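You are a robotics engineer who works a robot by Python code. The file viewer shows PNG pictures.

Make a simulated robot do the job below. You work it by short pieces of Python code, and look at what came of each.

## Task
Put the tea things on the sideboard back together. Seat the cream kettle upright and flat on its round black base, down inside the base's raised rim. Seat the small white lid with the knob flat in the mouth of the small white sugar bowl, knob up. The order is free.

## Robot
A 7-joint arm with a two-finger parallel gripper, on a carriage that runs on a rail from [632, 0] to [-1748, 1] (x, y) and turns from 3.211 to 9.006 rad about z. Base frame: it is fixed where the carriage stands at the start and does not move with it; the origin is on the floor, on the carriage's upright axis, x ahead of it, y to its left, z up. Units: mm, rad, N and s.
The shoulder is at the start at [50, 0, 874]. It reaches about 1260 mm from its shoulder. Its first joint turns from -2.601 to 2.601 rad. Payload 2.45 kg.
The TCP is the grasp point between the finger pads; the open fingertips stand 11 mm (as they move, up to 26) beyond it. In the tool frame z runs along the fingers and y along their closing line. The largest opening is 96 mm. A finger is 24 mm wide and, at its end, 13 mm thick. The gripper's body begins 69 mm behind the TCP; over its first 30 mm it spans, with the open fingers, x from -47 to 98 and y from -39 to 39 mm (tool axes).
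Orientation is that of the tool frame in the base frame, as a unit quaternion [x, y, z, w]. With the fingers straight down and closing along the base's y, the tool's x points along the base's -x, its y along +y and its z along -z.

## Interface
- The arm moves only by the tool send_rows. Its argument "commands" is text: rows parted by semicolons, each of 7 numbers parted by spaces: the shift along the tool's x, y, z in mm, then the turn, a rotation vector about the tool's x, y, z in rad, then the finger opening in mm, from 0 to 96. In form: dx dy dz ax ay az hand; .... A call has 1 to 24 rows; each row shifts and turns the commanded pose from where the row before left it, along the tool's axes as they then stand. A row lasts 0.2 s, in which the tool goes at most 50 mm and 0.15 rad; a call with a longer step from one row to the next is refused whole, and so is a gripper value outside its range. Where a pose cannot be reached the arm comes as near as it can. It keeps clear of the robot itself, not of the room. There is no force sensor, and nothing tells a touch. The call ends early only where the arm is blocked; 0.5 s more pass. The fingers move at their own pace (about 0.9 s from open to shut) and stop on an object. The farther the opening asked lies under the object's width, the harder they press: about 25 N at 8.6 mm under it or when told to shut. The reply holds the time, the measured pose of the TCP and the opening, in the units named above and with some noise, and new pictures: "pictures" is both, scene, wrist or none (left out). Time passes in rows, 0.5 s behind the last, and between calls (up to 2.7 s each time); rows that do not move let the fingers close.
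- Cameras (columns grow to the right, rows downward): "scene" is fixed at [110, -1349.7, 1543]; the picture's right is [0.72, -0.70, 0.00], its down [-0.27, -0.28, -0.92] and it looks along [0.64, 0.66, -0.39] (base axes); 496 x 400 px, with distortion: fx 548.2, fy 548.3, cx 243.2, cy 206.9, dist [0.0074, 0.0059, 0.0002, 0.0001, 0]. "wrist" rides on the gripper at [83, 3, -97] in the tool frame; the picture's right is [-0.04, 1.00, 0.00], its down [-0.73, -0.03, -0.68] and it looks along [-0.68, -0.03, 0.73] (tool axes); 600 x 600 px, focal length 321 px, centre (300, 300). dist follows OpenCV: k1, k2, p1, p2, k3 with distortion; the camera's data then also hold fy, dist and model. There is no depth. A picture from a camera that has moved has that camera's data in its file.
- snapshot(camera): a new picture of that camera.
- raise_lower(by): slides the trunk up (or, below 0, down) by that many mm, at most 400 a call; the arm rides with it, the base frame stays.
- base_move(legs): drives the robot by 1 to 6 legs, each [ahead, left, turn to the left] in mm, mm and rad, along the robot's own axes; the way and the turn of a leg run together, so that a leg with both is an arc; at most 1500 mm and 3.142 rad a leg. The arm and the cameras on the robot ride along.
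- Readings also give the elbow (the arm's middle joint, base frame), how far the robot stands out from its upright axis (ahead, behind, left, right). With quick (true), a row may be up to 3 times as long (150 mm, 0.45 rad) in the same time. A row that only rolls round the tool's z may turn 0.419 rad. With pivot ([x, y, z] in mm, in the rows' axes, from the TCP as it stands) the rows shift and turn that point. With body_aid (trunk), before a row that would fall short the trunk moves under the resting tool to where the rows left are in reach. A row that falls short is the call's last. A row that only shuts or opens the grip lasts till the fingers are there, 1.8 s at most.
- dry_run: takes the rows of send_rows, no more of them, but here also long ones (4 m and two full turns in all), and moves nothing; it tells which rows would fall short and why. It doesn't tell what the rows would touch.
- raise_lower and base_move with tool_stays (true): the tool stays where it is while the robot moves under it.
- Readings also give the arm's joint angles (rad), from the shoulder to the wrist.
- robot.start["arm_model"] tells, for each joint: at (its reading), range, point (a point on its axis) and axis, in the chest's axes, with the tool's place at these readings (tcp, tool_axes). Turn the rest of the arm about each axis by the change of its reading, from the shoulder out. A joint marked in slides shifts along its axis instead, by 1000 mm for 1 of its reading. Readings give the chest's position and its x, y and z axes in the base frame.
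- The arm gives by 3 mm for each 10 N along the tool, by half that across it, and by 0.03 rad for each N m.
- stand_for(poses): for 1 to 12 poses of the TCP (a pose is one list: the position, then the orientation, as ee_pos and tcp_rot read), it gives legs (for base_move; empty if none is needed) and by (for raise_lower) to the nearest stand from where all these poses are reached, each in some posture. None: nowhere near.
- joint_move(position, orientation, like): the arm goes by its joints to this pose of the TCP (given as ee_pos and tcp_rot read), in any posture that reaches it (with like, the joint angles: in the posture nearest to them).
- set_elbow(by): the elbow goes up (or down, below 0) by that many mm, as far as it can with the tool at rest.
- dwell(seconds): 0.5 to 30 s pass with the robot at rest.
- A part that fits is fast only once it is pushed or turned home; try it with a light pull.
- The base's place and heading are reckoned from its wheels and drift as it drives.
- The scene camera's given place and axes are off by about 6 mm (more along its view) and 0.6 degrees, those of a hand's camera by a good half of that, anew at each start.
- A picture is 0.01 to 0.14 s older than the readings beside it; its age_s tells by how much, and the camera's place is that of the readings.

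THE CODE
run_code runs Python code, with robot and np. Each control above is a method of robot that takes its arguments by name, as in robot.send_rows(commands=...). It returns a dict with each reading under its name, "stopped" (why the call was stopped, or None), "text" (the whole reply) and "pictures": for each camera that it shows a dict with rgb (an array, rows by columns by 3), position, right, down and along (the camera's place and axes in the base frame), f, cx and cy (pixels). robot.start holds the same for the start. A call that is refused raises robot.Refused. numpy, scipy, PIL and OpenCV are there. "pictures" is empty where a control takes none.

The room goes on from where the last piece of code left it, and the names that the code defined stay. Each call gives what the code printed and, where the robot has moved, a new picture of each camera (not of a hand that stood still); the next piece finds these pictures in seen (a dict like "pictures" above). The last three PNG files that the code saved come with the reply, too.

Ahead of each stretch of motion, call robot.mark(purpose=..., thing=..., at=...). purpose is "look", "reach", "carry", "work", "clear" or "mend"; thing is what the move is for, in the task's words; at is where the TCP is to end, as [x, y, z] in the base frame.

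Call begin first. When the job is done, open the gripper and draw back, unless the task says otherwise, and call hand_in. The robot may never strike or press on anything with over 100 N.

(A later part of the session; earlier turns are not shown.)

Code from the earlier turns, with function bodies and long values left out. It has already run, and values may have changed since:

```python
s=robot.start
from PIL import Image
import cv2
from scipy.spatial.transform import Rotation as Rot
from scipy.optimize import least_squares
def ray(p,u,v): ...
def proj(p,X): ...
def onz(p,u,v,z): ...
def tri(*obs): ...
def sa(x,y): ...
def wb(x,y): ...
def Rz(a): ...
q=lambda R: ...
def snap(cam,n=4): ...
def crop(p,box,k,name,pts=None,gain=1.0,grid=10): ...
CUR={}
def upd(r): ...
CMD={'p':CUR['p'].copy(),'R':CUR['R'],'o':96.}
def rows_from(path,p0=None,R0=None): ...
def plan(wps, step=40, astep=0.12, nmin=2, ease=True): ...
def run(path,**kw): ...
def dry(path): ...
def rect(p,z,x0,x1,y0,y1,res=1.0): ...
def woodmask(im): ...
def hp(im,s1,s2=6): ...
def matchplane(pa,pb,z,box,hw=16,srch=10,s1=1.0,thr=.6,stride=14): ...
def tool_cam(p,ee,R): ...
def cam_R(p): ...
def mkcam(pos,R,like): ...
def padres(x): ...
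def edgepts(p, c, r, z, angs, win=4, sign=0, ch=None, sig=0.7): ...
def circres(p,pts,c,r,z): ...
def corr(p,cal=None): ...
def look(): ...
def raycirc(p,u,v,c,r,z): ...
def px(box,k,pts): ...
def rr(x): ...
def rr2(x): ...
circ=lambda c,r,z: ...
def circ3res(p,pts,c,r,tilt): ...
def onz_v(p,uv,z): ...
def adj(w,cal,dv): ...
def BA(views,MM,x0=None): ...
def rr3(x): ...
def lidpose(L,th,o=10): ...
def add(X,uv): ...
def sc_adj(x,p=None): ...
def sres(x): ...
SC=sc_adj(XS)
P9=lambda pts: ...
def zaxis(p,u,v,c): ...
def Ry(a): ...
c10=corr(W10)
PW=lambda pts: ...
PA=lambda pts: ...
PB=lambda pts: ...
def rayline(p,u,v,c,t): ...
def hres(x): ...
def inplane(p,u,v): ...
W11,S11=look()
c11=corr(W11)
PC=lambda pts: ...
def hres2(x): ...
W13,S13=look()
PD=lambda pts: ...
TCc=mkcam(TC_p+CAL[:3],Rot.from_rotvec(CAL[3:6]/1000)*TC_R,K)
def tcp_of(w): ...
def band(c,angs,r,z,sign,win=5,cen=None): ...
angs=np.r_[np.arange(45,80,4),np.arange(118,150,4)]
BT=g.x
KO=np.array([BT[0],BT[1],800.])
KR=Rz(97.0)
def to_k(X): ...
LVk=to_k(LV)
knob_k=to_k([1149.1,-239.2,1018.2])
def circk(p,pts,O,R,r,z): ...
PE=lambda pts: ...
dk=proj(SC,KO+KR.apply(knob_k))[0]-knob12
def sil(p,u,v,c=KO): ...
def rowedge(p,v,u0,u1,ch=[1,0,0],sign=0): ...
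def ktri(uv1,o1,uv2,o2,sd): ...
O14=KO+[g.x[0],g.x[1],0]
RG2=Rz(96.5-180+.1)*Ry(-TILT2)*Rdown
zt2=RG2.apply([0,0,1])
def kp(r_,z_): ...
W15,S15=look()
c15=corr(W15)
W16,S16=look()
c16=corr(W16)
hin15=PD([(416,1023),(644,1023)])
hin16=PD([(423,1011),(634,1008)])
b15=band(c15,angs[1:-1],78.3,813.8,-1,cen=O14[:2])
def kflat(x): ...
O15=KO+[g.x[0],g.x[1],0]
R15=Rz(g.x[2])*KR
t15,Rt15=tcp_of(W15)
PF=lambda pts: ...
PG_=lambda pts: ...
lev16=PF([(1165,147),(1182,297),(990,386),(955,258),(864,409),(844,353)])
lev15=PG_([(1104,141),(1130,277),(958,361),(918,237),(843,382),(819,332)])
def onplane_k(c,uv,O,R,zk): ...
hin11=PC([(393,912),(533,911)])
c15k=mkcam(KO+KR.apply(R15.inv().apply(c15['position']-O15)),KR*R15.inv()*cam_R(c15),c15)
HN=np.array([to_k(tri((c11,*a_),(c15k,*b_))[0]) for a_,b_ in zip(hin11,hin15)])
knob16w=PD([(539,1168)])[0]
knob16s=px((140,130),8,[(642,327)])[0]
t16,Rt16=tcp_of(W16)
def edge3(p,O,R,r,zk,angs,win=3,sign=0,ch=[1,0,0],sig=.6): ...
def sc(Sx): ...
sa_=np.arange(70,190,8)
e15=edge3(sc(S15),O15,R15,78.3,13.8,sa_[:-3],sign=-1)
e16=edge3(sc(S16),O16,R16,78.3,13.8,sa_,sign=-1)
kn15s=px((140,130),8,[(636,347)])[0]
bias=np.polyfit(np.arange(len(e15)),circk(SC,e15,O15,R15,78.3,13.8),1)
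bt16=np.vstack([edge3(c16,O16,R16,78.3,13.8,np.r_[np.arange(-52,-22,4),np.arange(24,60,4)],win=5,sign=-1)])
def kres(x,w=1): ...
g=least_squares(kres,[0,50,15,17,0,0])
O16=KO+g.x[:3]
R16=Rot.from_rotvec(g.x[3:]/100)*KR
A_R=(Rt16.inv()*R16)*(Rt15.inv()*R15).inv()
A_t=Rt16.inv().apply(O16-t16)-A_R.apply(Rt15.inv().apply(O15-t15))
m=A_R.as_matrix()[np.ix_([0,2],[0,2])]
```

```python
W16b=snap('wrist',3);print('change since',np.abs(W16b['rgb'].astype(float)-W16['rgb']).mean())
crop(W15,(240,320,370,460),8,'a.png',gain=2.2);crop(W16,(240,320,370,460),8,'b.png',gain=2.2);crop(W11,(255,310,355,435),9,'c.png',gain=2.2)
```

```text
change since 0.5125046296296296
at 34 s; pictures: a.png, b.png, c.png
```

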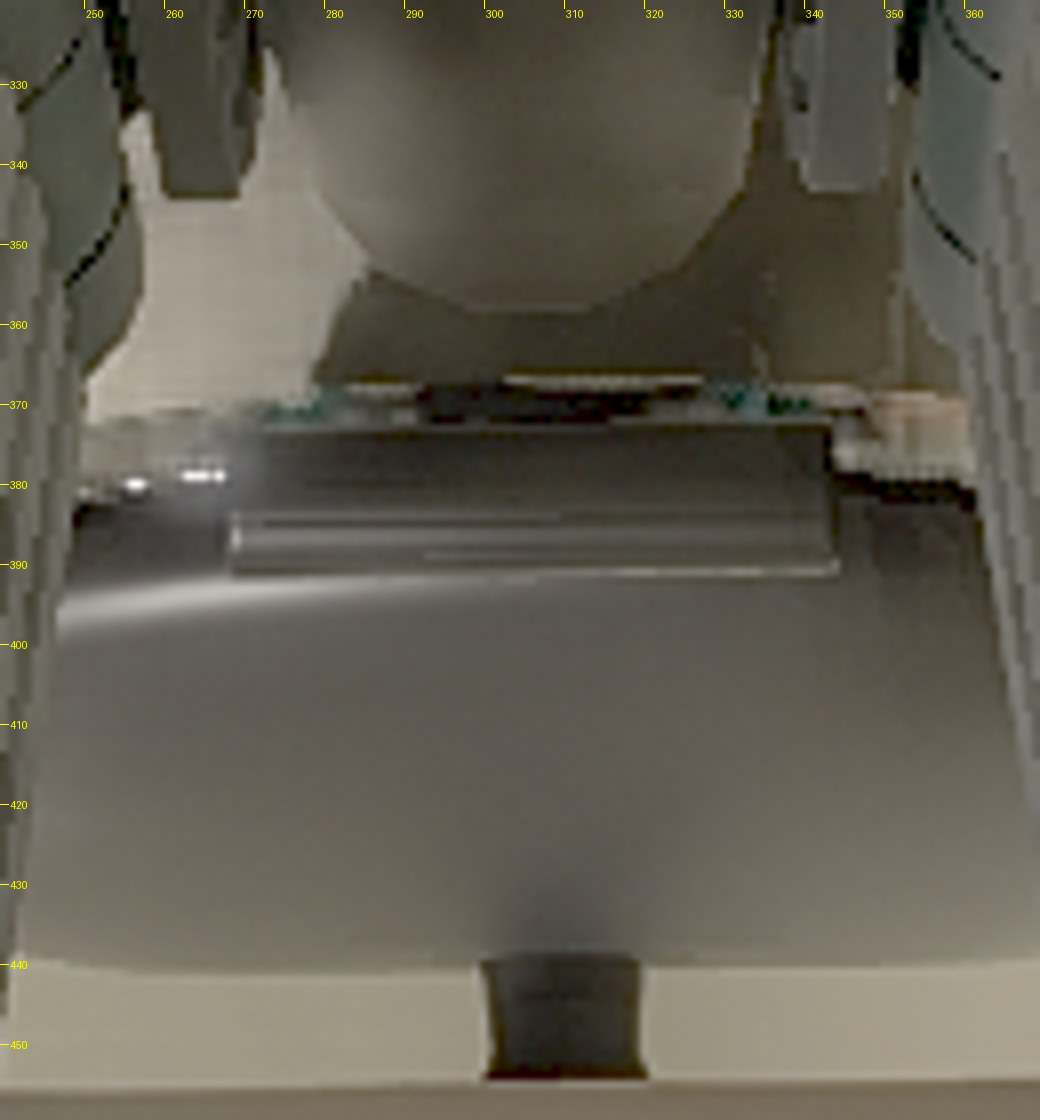

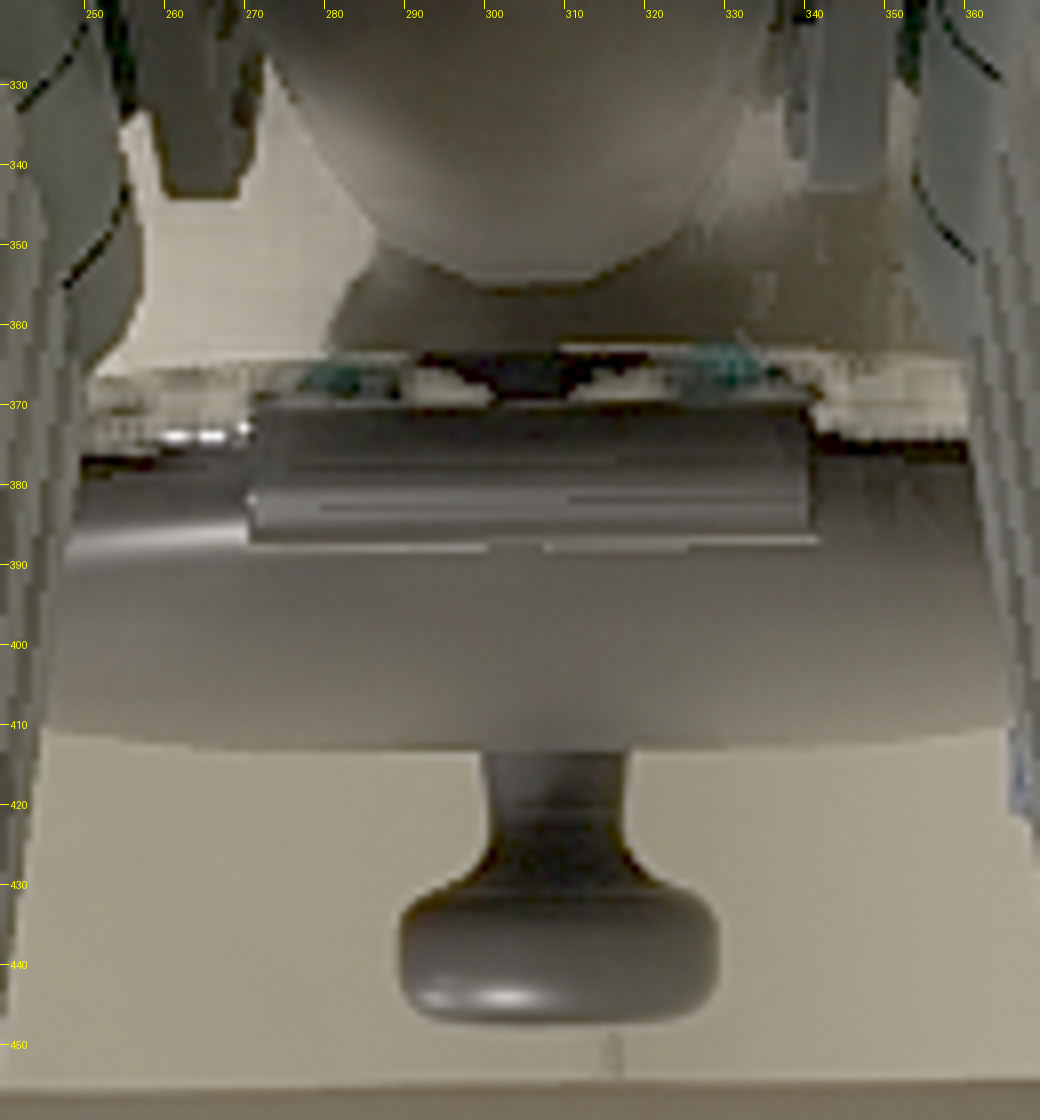

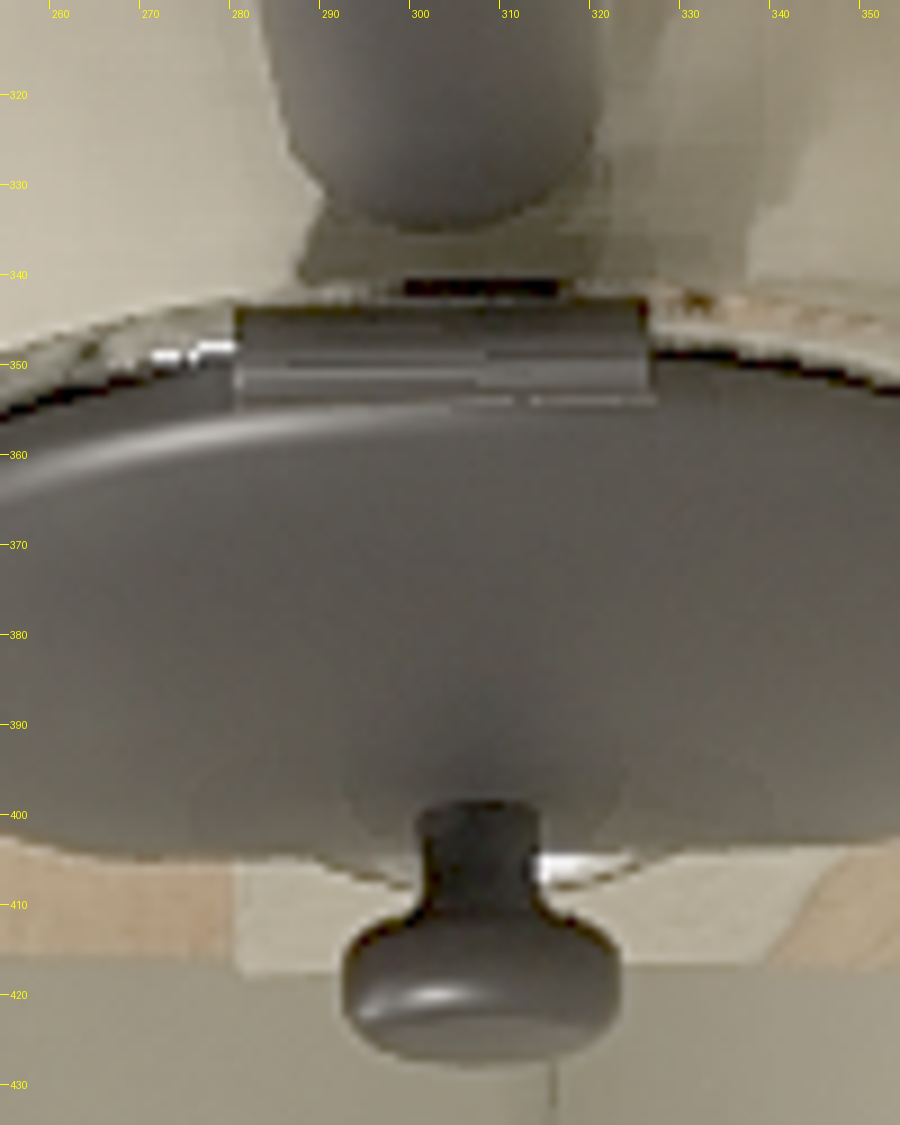

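```python
hv={'11':(c11,KO,KR,(280.6,326.7,348.5)),'15':(c15,O15,R15,(268.2,343.9,381.7))}
def hr(x):
    res=[]
    for k,(c,O,R,(u0,u1,v)) in hv.items():
        P=proj(c,O+R.apply([[x[0],x[2],x[1]],[x[0],-x[2],x[1]]]));res+=[3*((P[1,0]-P[0,0])-(u1-u0)),P[:,1].mean()-v]
    res+=list(proj(c10,KO+KR.apply([x[0],x[2],x[1]]))[0]-PA([(668,1262)])[0])
    return res
g=least_squares(hr,[60,196,14]);print(g.x,np.round(g.fun,1));HG=g.x
def hinge_tool(u0,u1,v):
    dep=320.7*2*HG[2]/(u1-u0);return TCc['position']+dep*(TCc['along']+TCc['right']*((u0+u1)/2-300)/320.7+TCc['down']*(v-300)/320.7)
h15=hinge_tool(268.2,343.9,381.7);h16=hinge_tool(270.3,340.8,378.6);print(h15,h16)
HN=np.array([[HG[0],HG[2],HG[1]],[HG[0],-HG[2],HG[1]]])
hb=Rt15.inv().apply(O15+R15.apply(HN.mean(0))-t15);print(hb)
for th in (.16,.17,.18):
    m=Rot.from_rotvec([0,th,0]).as_matrix()[np.ix_([0,2],[0,2])];pv=np.linalg.solve(np.eye(2)-m,h16[[0,2]]-m@h15[[0,2]])
    # move everything about this pivot and compare the lever
    Rm=Rot.from_rotvec([0,th,0]);P0=np.array([pv[0],0,pv[1]]);mv=lambda X: Rm.apply(Rt15.inv().apply(O15+R15.apply(X)-t15)-P0)+P0
    print(th,'pivot',pv,'lever resid',(proj(TCc,mv(LVk))-proj(TCc,Rt15.inv().apply(O15+R15.apply(LVk)-t15))-(np.array(lev16)-lev15)).mean(0),'knob',proj(TCc,mv(knob_k))[0],'far foot',t16+Rt16.apply(mv([-78,0,0])))
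```

```text
[ 62.7 198.4  14.1] [ 2.6  2.1 -1.5 -1.2  1.7  0.2]
[-24.2   0.1 -23.8] [-30.9  -0.3 -18. ]
[-24.6   1.3 -23. ]
0.16 pivot [ 8.3 20.9] lever resid [-1.   0.9] knob [309.2 432.4] far foot [1150.5 -250.6  801.8]
0.17 pivot [ 6.2 18.5] lever resid [ 0.  -1.9] knob [309.2 431. ] far foot [1150.2 -248.4  800.7]
0.18 pivot [ 4.3 16.3] lever resid [ 1.  -4.8] knob [309.2 429.7] far foot [1150.  -246.2  799.7]
at 34 s; pictures: none, as the robot has not moved
```

```python
robot.mark(purpose='mend',thing='cream kettle',at=[1131,-80,1024])
ev=R15.apply([1,0,0]);F=np.array([1150.4,-250,800.5]);piv=t16-7*zt2
rel_=piv-F;r0=rel_@ev;h0=rel_[2];print(r0,h0)
p0=CMD['p'].copy();path=[]
for th in (.035,.085,.13,.157,.166):
    dr=r0*np.cos(th)+h0*np.sin(th)-r0;dz=-r0*np.sin(th)+h0*np.cos(th)-h0
    path.append((p0+ev*dr+[0,0,dz],RG2,0))
pd=path[-1][0];print(pd)
path+=[(pd,RG2,42)]
path+=[(pd-zt2*d,RG2,42) for d in (12,34,52,60)]
r=run(path)
W17,S17=look();c17=corr(W17)
crop(W17,(170,20,480,400),3,'a.png',gain=1.7,grid=20);crop(S17,(130,120,260,260),8,'b.png',gain=1.5)
```

```text
133.6456291804286 202.0262055422603
[1133.9  -88.3  970.8]
stopped None | pos [1131.4  -70.8 1028.4] err [-0.7  2.1 -0.4] rot err mrad [ 2.2 -6.1 -0.2] open 42.2 joints [0.023, 1.71, 0.072, 0.089, -0.258, -1.665, 1.4] t 37.0 chest [460.2, -0.2, 1151.1]
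at 37 s; pictures: scene, wrist, a.png, b.png
```

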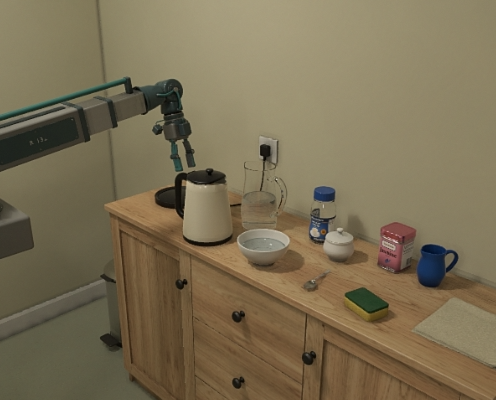

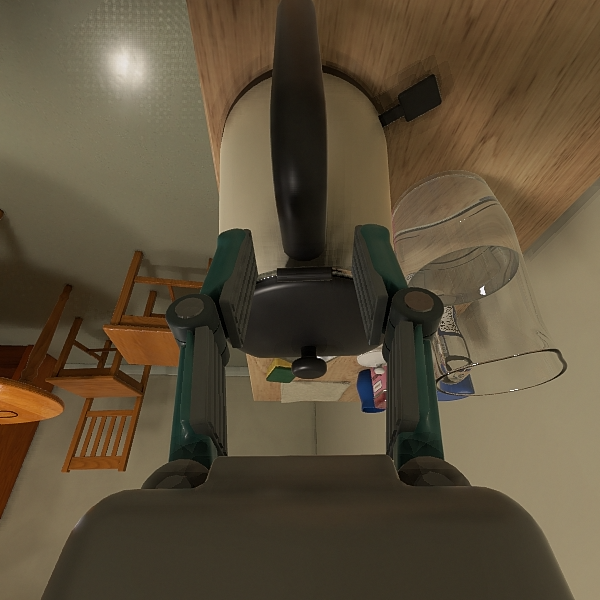

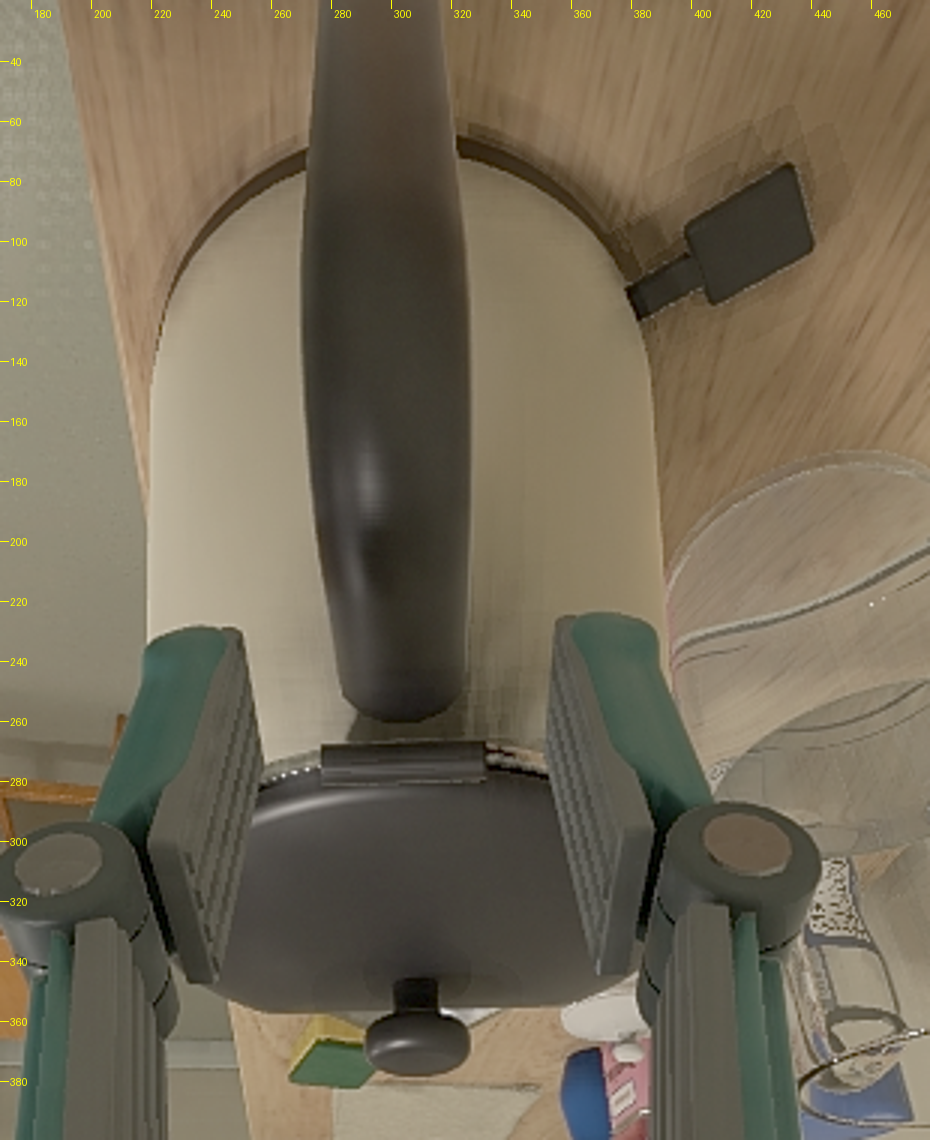

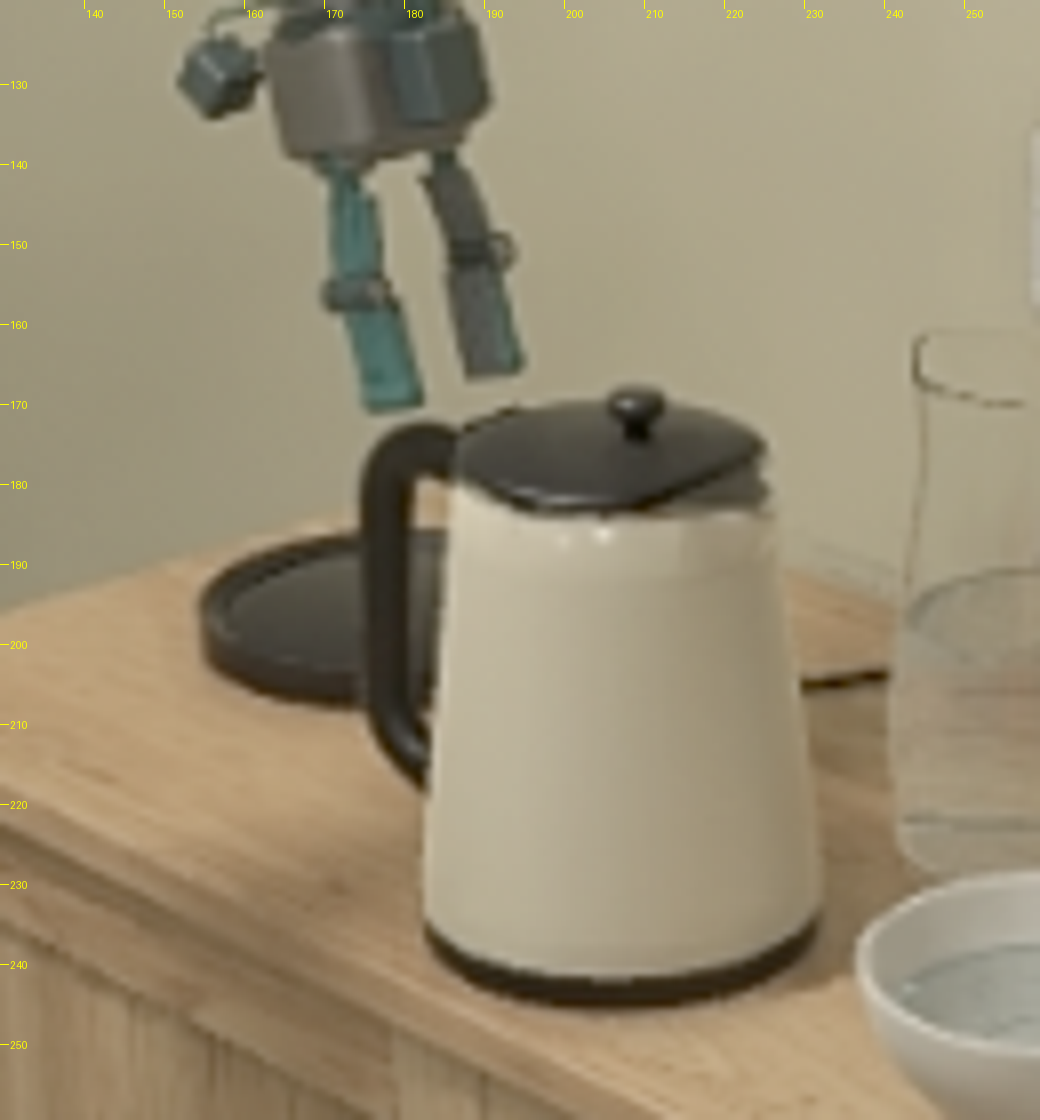

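```python
PH=lambda pts: px((170,20),3,pts)
lev17=PH([(793,162),(816,249),(711,306),(683,226),(640,320),(624,290)])
b17=band(c17,angs[1:-1],78.3,813.8,-1,cen=(1141,-168))
def kflat(x):
    O=KO+[x[0],x[1],0];R=Rz(x[2])*KR
    return np.r_[.7*(proj(c17,O+R.apply(LVk))-lev17).ravel(),1.5*circk(c17,b17,O,R,BT[2],13.8),proj(c17,O+R.apply(knob_k))[0]-PH([(417,1043)])[0],(proj(c17,O+R.apply(HN))-PH([(321,764),(486,761)])).ravel()*.7]
g=least_squares(kflat,[-6,55,0],loss='soft_l1');print(g.x,np.round(g.fun,1))
O17=KO+[g.x[0],g.x[1],0];R17=Rz(g.x[2])*KR;print(O17,97+g.x[2])
print('handle lateral',[R17.inv().apply(onz(c17,u,v,z)-O17) for u,v,z in ((296,50,893),(298.3,130,955),(303,245,975))])
AM=s['arm_model']
def fk(qv,chest):
    R=Rot.identity();t=np.zeros(3);pts=[]
    for i in range(7):
        ax=np.array(AM['axis'][i]);pt=np.array(AM['point'][i]);dq=qv[i]-AM['at'][i]
        pts.append(R.apply(pt)+t+chest)
        if AM['slides'][i]: t=t+R.apply(ax*1000*dq)
        else:
            Ri=Rot.from_rotvec(ax*dq);t=t+R.apply(pt-Ri.apply(pt));R=R*Ri
    return R.apply(AM['tcp'])+t+chest,R*Rot.from_matrix(np.array(AM['tool_axes']).T),pts
def ik(P,R,chest,q0):
    def r_(x):
        qv=np.r_[x[0],x[1],x[2],x[2]+.018,x[3:]];p,Q,_=fk(qv,chest);return np.r_[p-P,(Q*R.inv()).as_rotvec()*300]
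    x=least_squares(r_,np.r_[q0[:3],q0[4:]]).x;return np.r_[x[0],x[1],x[2],x[2]+.018,x[3:]]
qn=np.array(CUR['r']['joint angles']);ch=np.array(CUR['r']['chest position'])
p_,Q_,_=fk(qn,ch);print(p_,CUR['p'],(Q_*CUR['R'].inv()).as_rotvec()*1000)
def Rside(Rk,yaw=5,roll=5.7,pitch=0):
    base_=Rot.from_matrix(np.array([[1,0,0],[0,0,1],[0,-1,0]],float).T)
    return Rk*Rz(-yaw)*Rot.from_euler('x',-pitch,degrees=True)*Ry(roll)*base_
RS=Rside(R17);print(RS.as_matrix().round(2).tolist())
np.set_printoptions(precision=2)
for back in (100,130):
    ch2=ch-[back,0,0];Ppre=O17+R17.apply([98,52,108])
    print(back,ik(Ppre,RS,ch2,np.array([.2,1.1,.05,.07,-.4,.5,1.5])),ik(np.array([1266,226,930]),RS,ch2,np.array([-.3,1.2,.1,.1,.4,.5,1.])))
np.set_printoptions(precision=1)
```

```text
[-4.2 60.8 -0.9] [-0.4  0.2 -0.7 -1.4 -0.3 -0.8 -0.4  1.6 -0.4 -0.2 -0.1 -0.3  0.   0.2  0.1 -0.   0.1  0.2 -0.1 -0.6 -2.1  0.9  0.2  1.1 -0.2]
[1143.3 -164.7  800. ] 96.12412141812524
handle lateral [array([120.1,   1.7,  93. ]), array([112.3,   1.4, 155. ]), array([ 58.2,   0.9, 175. ])]
[1132.4  -69.6 1028. ] [1131.4  -70.8 1028.4] [-0.1  2.   3. ]
[[-0.02, -0.0, 1.0], [0.99, 0.1, 0.02], [-0.1, 1.0, -0.0]]
100 [ 0.17  1.09  0.02  0.04 -0.39  0.52  1.81] [-0.33  1.26  0.12  0.13  0.81  0.44  0.71]
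130 [ 0.16  1.11  0.03  0.05 -0.38  0.49  1.81] [-0.32  1.27  0.13  0.15  0.8   0.42  0.71]
at 37 s; pictures: none, as the robot has not moved
```

```python
R17=Rz(96.7);RS=Rside(R17)
ch2=ch-[120,0,0];Ppre=O17+R17.apply([104,100,109]);print(Ppre)
qpre=ik(Ppre,RS,ch2,np.array([.2,1.1,.05,.07,-.4,.5,1.5]));print(qpre.round(2).tolist())
for t in np.linspace(0,1,11):
    qv=qn+(qpre-qn)*t;p_,Q_,pts=fk(qv,ch2)
    hp3=np.array([[x,y,z] for x in(-12,12) for y in(-34,34) for z in (26,)]+[[x,y,-69] for x in(-47,98) for y in(-45,45)])
    Wd=p_+Q_.apply(hp3);Kk=R17.inv().apply(Wd-O17)
    print(round(t,1),p_,'min z',Wd[:,2].min().round(),'min lateral',Kk[:,1].min().round(),'min radial',np.hypot(Kk[:,0],Kk[:,1]).min().round(),'wrist',pts[5])
```

```text
[1031.8  -73.1  909. ]
[0.18, 1.06, 0.01, 0.03, -0.42, 0.55, 1.83]
0.0 [1012.4  -69.6 1028. ] min z 1000.0 min lateral 74.0 min radial 111.0 wrist [1005.   -14.4 1237.3]
0.1 [1036.8  -83.8  992. ] min z 959.0 min lateral 58.0 min radial 94.0 wrist [ 996.5  -23.9 1196.3]
0.2 [1057.6  -95.5  962.3] min z 925.0 min lateral 36.0 min radial 71.0 wrist [ 985.2  -33.1 1156.7]
0.3 [1074.  -104.3  938.6] min z 898.0 min lateral 19.0 min radial 54.0 wrist [ 971.2  -41.8 1118.7]
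0.4 [1085.5 -109.7  920.6] min z 877.0 min lateral 7.0 min radial 44.0 wrist [ 954.7  -49.7 1082.5]
0.5 [1091.8 -111.5  907.9] min z 864.0 min lateral 1.0 min radial 42.0 wrist [ 936.   -57.  1048.1]
0.6 [1092.3 -109.8  900.2] min z 856.0 min lateral 2.0 min radial 45.0 wrist [ 915.1  -63.4 1015.9]
0.7 [1086.7 -104.6  896.9] min z 853.0 min lateral 9.0 min radial 54.0 wrist [892.4 -68.9 985.7]
0.8 [1074.9  -96.4  897.6] min z 856.0 min lateral 23.0 min radial 69.0 wrist [868.1 -73.4 957.8]
0.9 [1056.6  -85.6  901.8] min z 853.0 min lateral 44.0 min radial 90.0 wrist [842.3 -77.  932.3]
1.0 [1031.8  -73.1  909. ] min z 854.0 min lateral 73.0 min radial 115.0 wrist [815.3 -79.5 909.1]
at 37 s; pictures: none, as the robot has not moved
```

```python
def swing(qa,qb,Pa,Pb,chest,ts):
    out=[];x=qa[:3].copy()
    for t in ts:
        w=qa[4:]+(qb[4:]-qa[4:])*t;P=Pa+(Pb-Pa)*t
        x=least_squares(lambda x:fk(np.r_[x,x[2]+.018,w],chest)[0]-P,x).x
        qv=np.r_[x,x[2]+.018,w];out.append((qv,)+fk(qv,chest))
    return out
Ppre=O17+R17.apply([104,85,109])
for back in (120,):
    ch2=ch-[back,0,0];qpre=ik(Ppre,RS,ch2,qpre);Pa=fk(qn,ch2)[0]
    for qv,p_,Q_,pts in swing(qn,qpre,Pa,Ppre,ch2,np.linspace(0,1,11)):
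        Wd=p_+Q_.apply(hp3);Kk=R17.inv().apply(Wd-O17)
        print(qv.round(2).tolist(),p_,'min z',Wd[:,2].min().round(),'min lateral',Kk[:,1].min().round(),'min radial',np.hypot(Kk[:,0],Kk[:,1]).min().round())
```

```text
[0.02, 1.71, 0.07, 0.09, -0.26, -1.66, 1.4] [1012.4  -69.6 1028. ] min z 1000.0 min lateral 74.0 min radial 111.0
[0.02, 1.69, 0.05, 0.07, -0.27, -1.45, 1.44] [1015.8  -69.8 1016.1] min z 981.0 min lateral 77.0 min radial 119.0
[0.02, 1.65, 0.03, 0.05, -0.29, -1.23, 1.49] [1019.3  -69.9 1004.2] min z 965.0 min lateral 70.0 min radial 116.0
[0.02, 1.6, 0.02, 0.04, -0.3, -1.01, 1.53] [1022.7  -70.1  992.3] min z 950.0 min lateral 65.0 min radial 113.0
[0.03, 1.53, 0.01, 0.02, -0.32, -0.79, 1.57] [1026.1  -70.3  980.4] min z 937.0 min lateral 61.0 min radial 112.0
[0.05, 1.46, -0.0, 0.02, -0.33, -0.57, 1.61] [1029.6  -70.5  968.5] min z 924.0 min lateral 59.0 min radial 111.0
[0.07, 1.38, -0.01, 0.01, -0.35, -0.35, 1.66] [1033.   -70.6  956.6] min z 912.0 min lateral 57.0 min radial 111.0
[0.09, 1.3, -0.01, 0.01, -0.36, -0.13, 1.7] [1036.4  -70.8  944.7] min z 902.0 min lateral 56.0 min radial 110.0
[0.12, 1.22, -0.0, 0.02, -0.38, 0.09, 1.74] [1039.9  -71.   932.8] min z 890.0 min lateral 56.0 min radial 110.0
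[0.15, 1.14, 0.0, 0.02, -0.39, 0.31, 1.79] [1043.3  -71.1  920.9] min z 872.0 min lateral 56.0 min radial 110.0
[0.17, 1.07, 0.02, 0.03, -0.41, 0.53, 1.83] [1046.7  -71.3  909. ] min z 854.0 min lateral 58.0 min radial 105.0
at 37 s; pictures: none, as the robot has not moved
```

```python
robot.mark(purpose='reach',thing='cream kettle',at=list(map(float,Ppre)))
r=robot.base_move(legs=[[-150,0,0]]);upd(r);print(r['text'])
W18,S18=look()
CMD['p']=CUR['p'].copy();CMD['R']=CUR['R']
qn=np.array(r['joint angles']);ch2=np.array(r['chest position']);Pa,Qa,_=fk(qn,ch2);print(Pa,(Qa*CUR['R'].inv()).as_rotvec()*1000,tcp_of(W18)[0])
CMD['R']=Rot.concatenate([CUR['R'],RG2,tcp_of(W18)[1]]).mean();CMD['p']=(CUR['p']+tcp_of(W18)[0])/2
qpre=ik(Ppre,RS,ch2,qpre)
w=np.r_[.5,np.ones(12),.7,.35];ts=np.cumsum(w)/w.sum()
sw=swing(qn,qpre,Pa,Ppre,ch2,ts)
pathS=[(p_,Q_,42+8*t) for (qv,p_,Q_,pts),t in zip(sw,ts)]
for qv,p_,Q_,pts in sw: print(qv.round(2).tolist(),p_)
pp=[(CMD['p'],CMD['R'])]+pathS;print(max((a[1].inv()*b[1]).magnitude() for a,b in zip(pp[:-1],pp[1:])))
dry(pathS)
```

```text
time_s: 38.7
ee_pos: [981.7, -70.7, 1029.3]
tcp_rot: [0.659, 0.741, -0.085, 0.097]
opening: 42.2
joint angles: [0.023, 1.71, 0.073, 0.091, -0.258, -1.669, 1.398]
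elbow: [877.0, -14.0, 1223.5]
trunk travel left (down, up): [-657.0, 53.0]
robot x, y, heading: [307.5, -1.0, -0.005]
stands out: [715.0, 2267.0, 298.0, 218.0]
chest position: [308.7, -0.3, 1152.2]
chest axes: [[1.0, -0.0029, 0.0002], [0.0029, 1.0, 0.0], [-0.0002, 0.0, 1.0]]
[ 983.   -69.7 1029.5] [-1.1  1.8  1.7] [ 981.1  -72.6 1029.8]
[0.02, 1.7, 0.07, 0.08, -0.26, -1.59, 1.41] [ 985.4  -69.8 1025. ]
[0.02, 1.68, 0.05, 0.07, -0.27, -1.43, 1.45] [ 990.1  -69.9 1016.1]
[0.02, 1.66, 0.04, 0.06, -0.29, -1.27, 1.48] [ 994.8  -70.  1007.2]
[0.02, 1.62, 0.03, 0.05, -0.3, -1.11, 1.51] [999.5 -70.1 998.3]
[0.03, 1.58, 0.02, 0.04, -0.31, -0.95, 1.54] [1004.2  -70.3  989.5]
[0.03, 1.53, 0.01, 0.03, -0.32, -0.79, 1.57] [1008.9  -70.4  980.6]
[0.04, 1.48, 0.01, 0.03, -0.33, -0.63, 1.61] [1013.6  -70.5  971.7]
[0.06, 1.43, 0.01, 0.02, -0.34, -0.47, 1.64] [1018.3  -70.6  962.8]
[0.07, 1.37, 0.0, 0.02, -0.35, -0.3, 1.67] [1023.   -70.7  953.9]
[0.09, 1.31, 0.01, 0.02, -0.36, -0.14, 1.7] [1027.7  -70.8  945. ]
[0.11, 1.26, 0.01, 0.03, -0.37, 0.02, 1.73] [1032.4  -71.   936.1]
[0.12, 1.2, 0.01, 0.03, -0.38, 0.18, 1.77] [1037.1  -71.1  927.2]
[0.14, 1.15, 0.02, 0.04, -0.39, 0.34, 1.8] [1041.8  -71.2  918.3]
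[0.16, 1.12, 0.03, 0.04, -0.4, 0.45, 1.82] [1045.1  -71.3  912.1]
[0.16, 1.1, 0.03, 0.05, -0.41, 0.51, 1.83] [1046.7  -71.3  909. ]
0.14438607760030867
15 every row is in reach
at 39 s; pictures: scene, wrist
```

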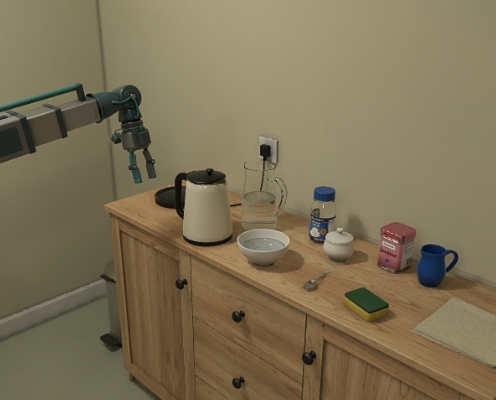

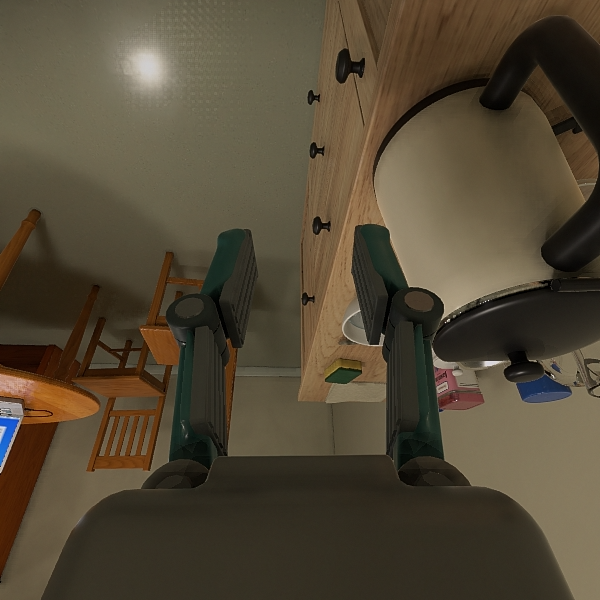

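```python
r=run(pathS)
W19,S19=look();c19=corr(W19)
im=Image.fromarray(np.clip(255*(W19['rgb']/255.)**(1/1.5),0,255).astype(np.uint8));im.resize((1200,1200),Image.BICUBIC).save('a.png');crop(S19,(100,140,260,260),8,'b.png',gain=1.5)
```

```text
stopped None | pos [1046.5  -70.7  908.9] err [-0.2  0.6 -0.1] rot err mrad [ 5.4  3.4 -3.8] open 50.0 joints [0.159, 1.101, 0.031, 0.047, -0.398, 0.504, 1.829] t 42.6 chest [308.2, -0.3, 1152.2]
at 43 s; pictures: scene, wrist, a.png, b.png
```

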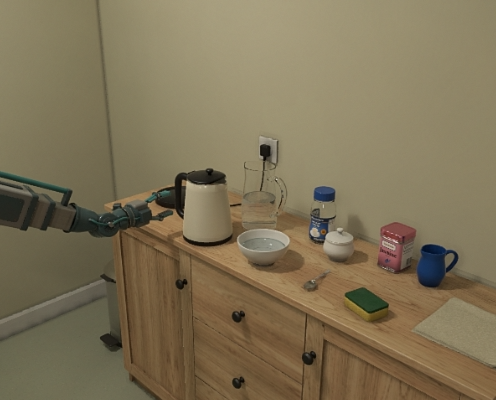

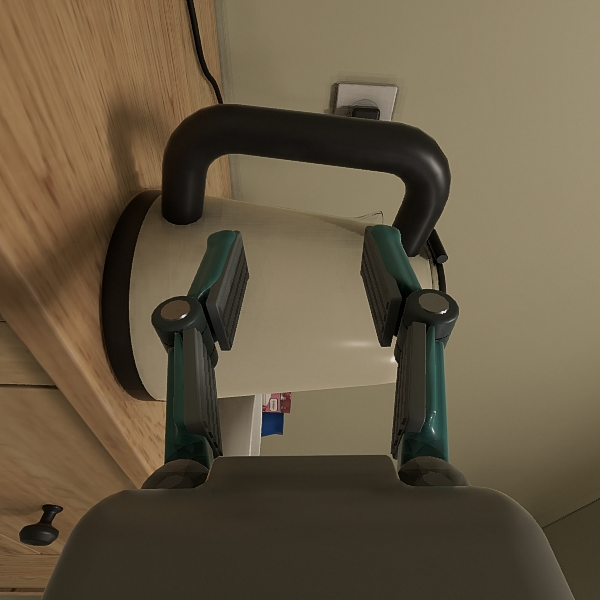

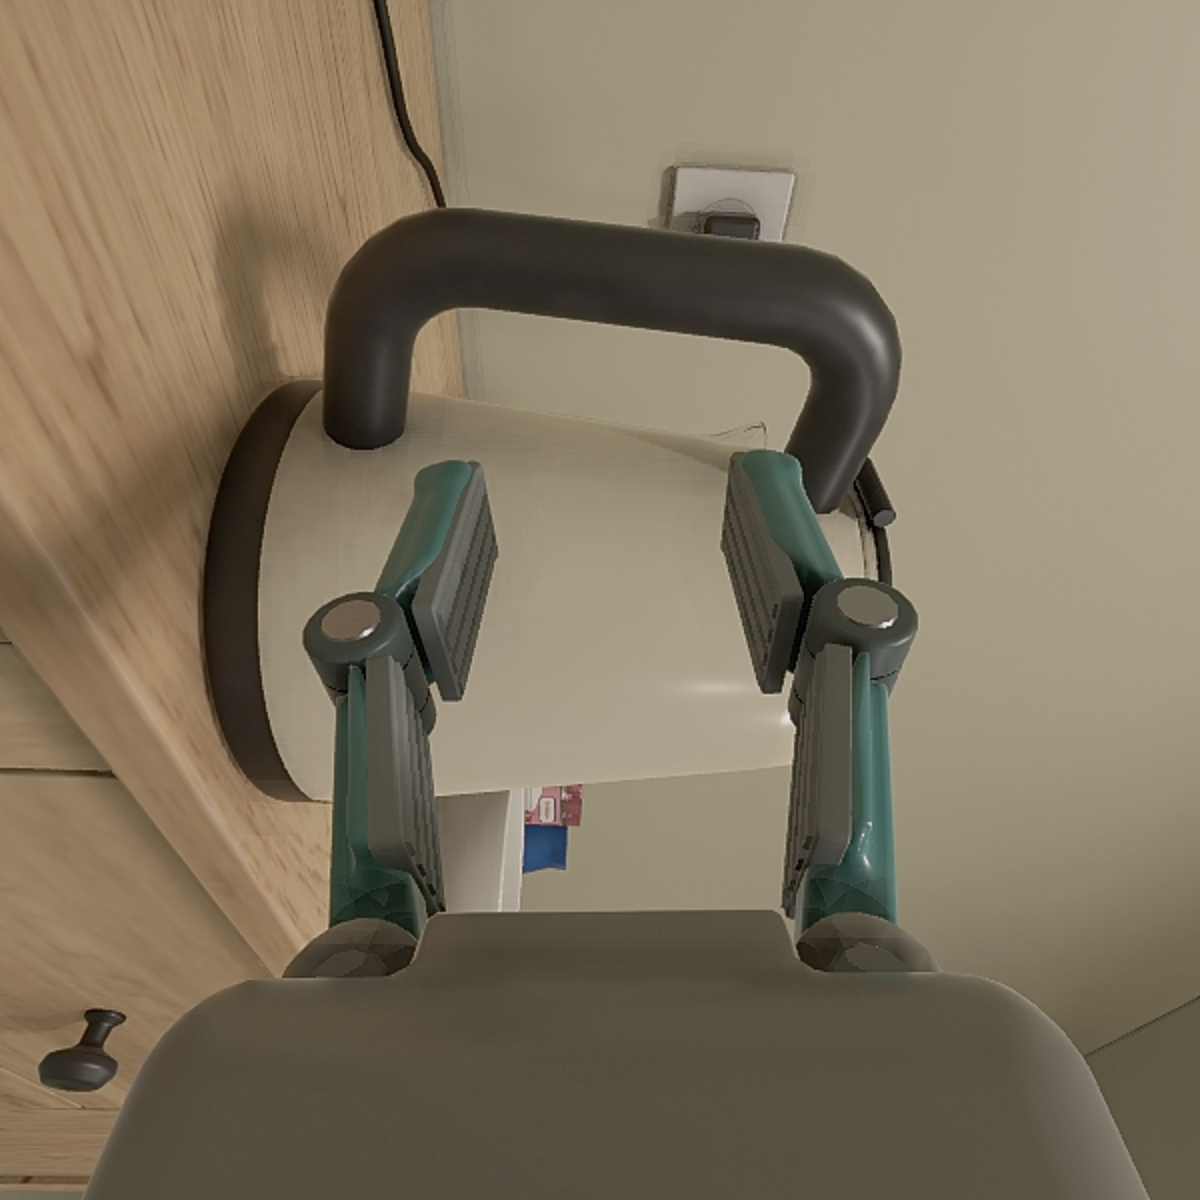

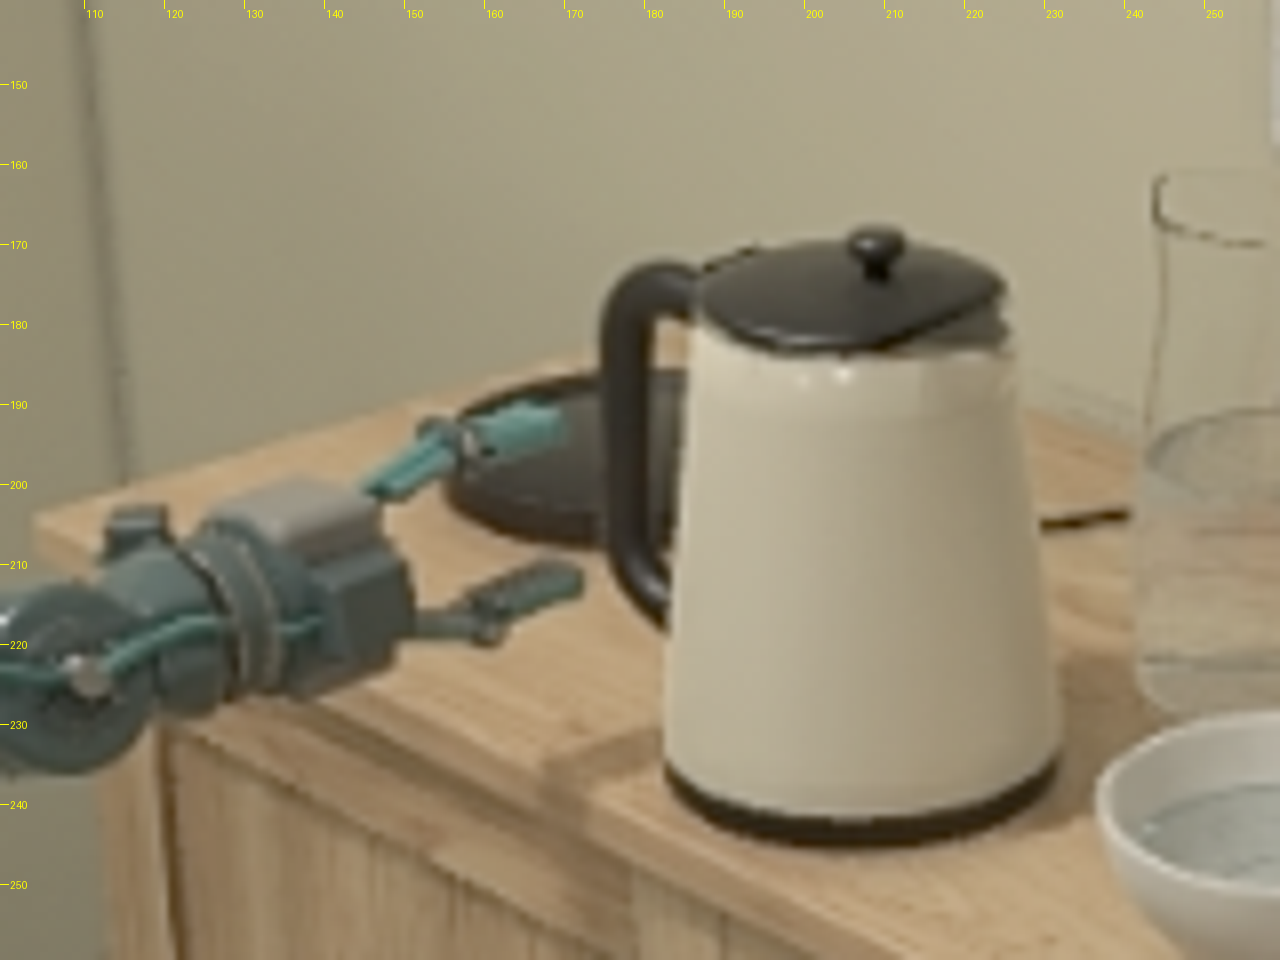

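```python
c18=corr(W18);P2=lambda pts: px((0,0),2,pts)
b19=edge3(c19,O17,R17,78.3,13.8,np.arange(5,125,6),win=6,sign=-1)
b18=edge3(c18,O17,R17,78.3,13.8,np.arange(25,115,6),win=5,sign=-1)
def kflat(x):
    O=O17+x[:3];R=Rz(x[3])*R17
    return np.r_[circk(c19,b19,O,R,BT[2],13.8),circk(c18,b18,O,R,BT[2],13.8),(proj(c19,O+R.apply(HN[0]))[0]-P2([(884,517)])[0])*.4,(proj(c18,O+R.apply(knob_k))[0]-[523.5,371])*.5,x[3]*1.5]
g=least_squares(kflat,[0,0,0,0],loss='soft_l1');print(g.x,np.round(g.fun,1))
O19=O17+g.x[:3];R19=Rz(g.x[3])*R17
def inpl(c,uv,O,R,lat=0):
    n=R.apply([0,1,0]);o,d=ray(c,*uv);X=o+d*((O+n*lat-o)@n)/(d@n);return R.inv().apply(X-O)[[0,2]]
inner=P2([(407,400),(410,360),(417,330),(435,313),(470,307),(550,316),(650,329),(740,341),(785,348),(805,360),(812,380),(805,405),(790,440)])
outer=P2([(323,410),(324,340),(332,280),(365,235),(440,208),(550,217),(660,229),(760,240),(825,253),(875,290),(901,350),(893,400),(868,460)])
for a_,b_ in zip(inner,outer):
    m=(np.array(a_)+b_)/2;X=inpl(c19,m,O19,R19);print(inpl(c19,a_,O19,R19),inpl(c19,b_,O19,R19),'mid',X)
for uv in P2([(420,394),(500,405),(600,420),(700,436),(470,792),(600,782),(700,773),(790,765)]): print('wall',sil(c19,*uv,c=O19))
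t19,Rt19=tcp_of(W19);print(t19,R19.inv().apply(t19-O19),(Rt19*RS.inv()).as_rotvec()*1000)
```

```text
[-0.9  1.9  4.4 -0. ] [ 0.1  0.2  0.   0.  -0.5 -0.6 -0.7 -0.7 -1.1 -1.8 -0.6 -0.4 -0.2 -0.2  0.   0.1  0.3  0.4  0.5  0.5  0.6  0.8  0.8  0.6  0.2  3.1 -0.2  0.5  1.3
 -0.1]
[86.3 47.3] [81.6 21.9] mid [83.9 34.7]
[98.7 50.3] [103.2  27.9] mid [101.  39.]
[107.4  53.6] [119.2  34.2] mid [113.5  43.6]
[112.2  59.1] [130.2  44.9] mid [121.6  51.7]
[114.3  68.4] [136.9  63.7] mid [126.2  65.9]
[113.   89.2] [136.4  89.4] mid [125.3  89.3]
[111.  115.8] [135.2 115.6] mid [123.8 115.7]
[109.  140.4] [134.1 139.9] mid [122.2 140.1]
[107.7 153. ] [132.  156.4] mid [120.5 154.8]
[104.6 159.4] [124.1 171.7] mid [114.7 165.8]
[ 98.8 163.1] [108.8 184.6] mid [103.9 174. ]
[ 91.  163.3] [ 93.9 188.3] mid [ 92.5 175.8]
[ 78.9 162.2] [ 73.  188.5] mid [ 76.  175.2]
wall [ 76.  844.6]
wall [ 73.5 872.8]
wall [ 70. 909.]
wall [ 66.  946.3]
wall [ 72.1 867.5]
wall [ 67.3 914.2]
wall [ 63.  951.3]
wall [ 59.1 985.6]
[1045.9  -71.3  909.4] [102.   85.3 105. ] [ 6.5 -1.7 -2.5]
at 43 s; pictures: none, as the robot has not moved
```

```python
wl=P2([(420,394),(500,405),(600,420),(700,436)]);wr=P2([(470,792),(600,782),(700,773),(790,765)])
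def kf19(x):
    O=O17+x[:3];R=R17
    wres=[(lambda s_: s_[0]-(x[3]-x[4]/100*(s_[1]-O[2]-100)))(sil(c19,*uv,c=O)) for uv in wl+wr]
    return np.r_[circk(c19,b19,O,R,BT[2],13.8)*2,(proj(c19,O+R.apply(HN[0]))[0]-P2([(884,517)])[0])*.4,wres]
g=least_squares(kf19,[0,0,0,70,12]);print(g.x,np.round(g.fun,1))
O19=O17+g.x[:3];R19=R17;WALL=g.x[3:]
prof=[]
for a_,b_ in zip(inner,outer):
    m=(np.array(a_)+b_)/2;X=inpl(c19,m,O19,R19);prof.append(X)
    # tube radius as distance from the mid point to the edge rays
    Xw=O19+R19.apply([X[0],0,X[1]]);o,d=ray(c19,*a_);print(X,round(np.linalg.norm(np.cross(Xw-o,d)),1))
print(R19.inv().apply(t19-O19))
print('scene check: knob',proj(SC,O19+R19.apply(knob_k))[0]-dk,px((100,140),8,[(876,244)]))
for yy in (31,-31): print('tip',proj(SC,t19+Rt19.apply([0,yy,24])))
crop(S19,(140,180,190,225),20,'a.png',gain=1.5,pts=proj(SC,t19+Rt19.apply([[x,y,24.5] for x in(-12,12) for y in (25,38,-25,-38)])))
```

```text
[ 2.1 -0.   2.5 70.3 11. ] [-0.1 -0.  -0.5 -0.5  0.3  0.5  0.6  0.8  0.3 -0.7  0.9 -0.2 -0.3  0.4  0.9  1.  -0.7 -0.3 -0.5 -0.6]
[84.6 35.5] 12.2
[101.9  39.9] 11.6
[114.6  44.6] 11.9
[122.8  52.8] 11.9
[127.5  67.2] 11.6
[126.7  91. ] 11.4
[125.  117.7] 11.8
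[123.5 142.6] 12.2
[121.8 157.5] 12.2
[115.9 168.7] 11.9
[104.9 177. ] 12.2
[ 93.2 178.9] 12.4
[ 76.6 178.2] 12.4
[104.3  87.9 106.9]
scene check: knob [209.4 169. ] [(209.0, 170.0)]
tip [[166.7 191.7]]
tip [[168.9 210.7]]
at 43 s; pictures: a.png
```

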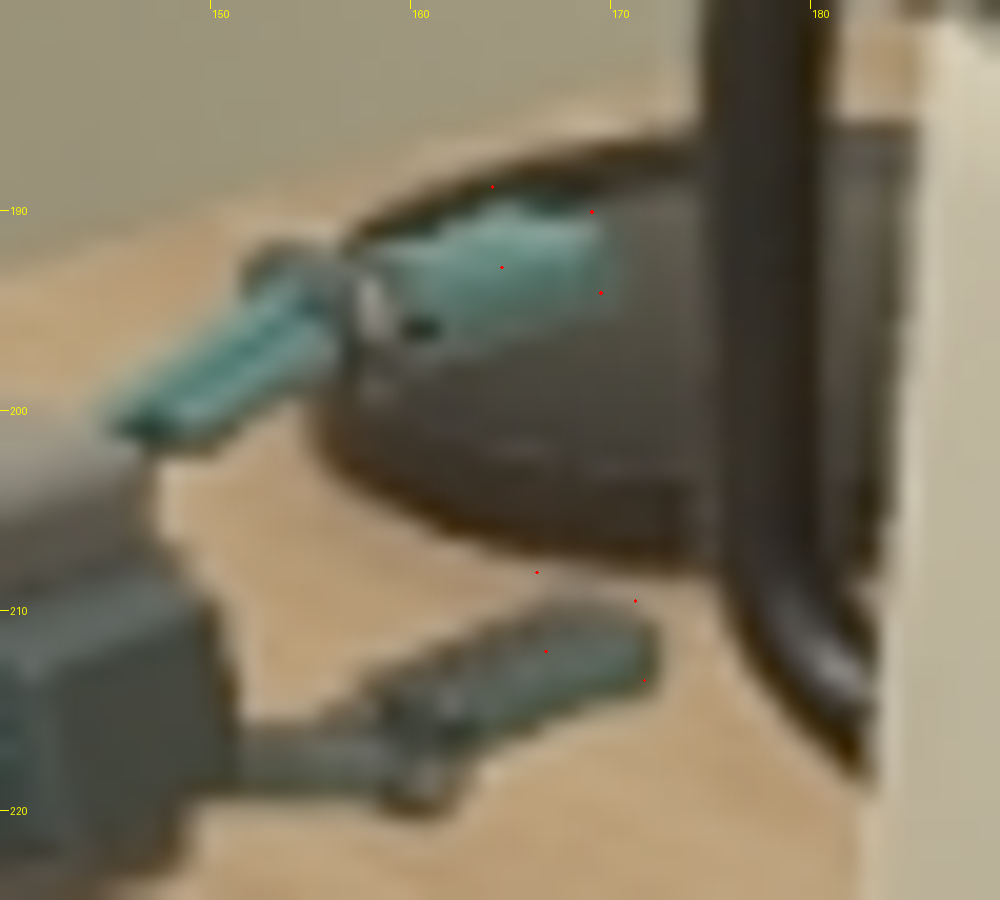

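```python
offS=t19-CMD['p']
def sp(r_,y_,z_,roll,o): return (O19+R19.apply([r_,y_,z_])-offS,Rside(R19,roll=roll),o)
robot.mark(purpose='reach',thing='cream kettle',at=list(map(float,sp(90,-5,109.5,4.8,80)[0])))
path=plan([sp(96.5,42,106.5,1,64),sp(91.8,-3,106.5,1,68)],step=22)+[sp(90.8,-4.5,107.5,3,74),sp(90.2,-5.5,108.5,4.8,80)]
dry(path)
r=run(path)
W20,S20=look();c20=corr(W20)
im=Image.fromarray(np.clip(255*(W20['rgb']/255.)**(1/1.6),0,255).astype(np.uint8));im.resize((1200,1200),Image.BICUBIC).save('a.png');crop(S20,(120,150,240,255),10,'b.png',gain=1.5)
```

```text
8 every row is in reach
stopped None | pos [1142.3  -74.4  909.8] err [ 1.2  0.1 -0.8] rot err mrad [ 3.7 -0.8 -1.6] open 79.7 joints [0.138, 1.171, 0.073, 0.089, -0.41, 0.431, 1.868] t 44.6 chest [308.3, -0.5, 1152.2]
at 45 s; pictures: scene, wrist, a.png, b.png
```

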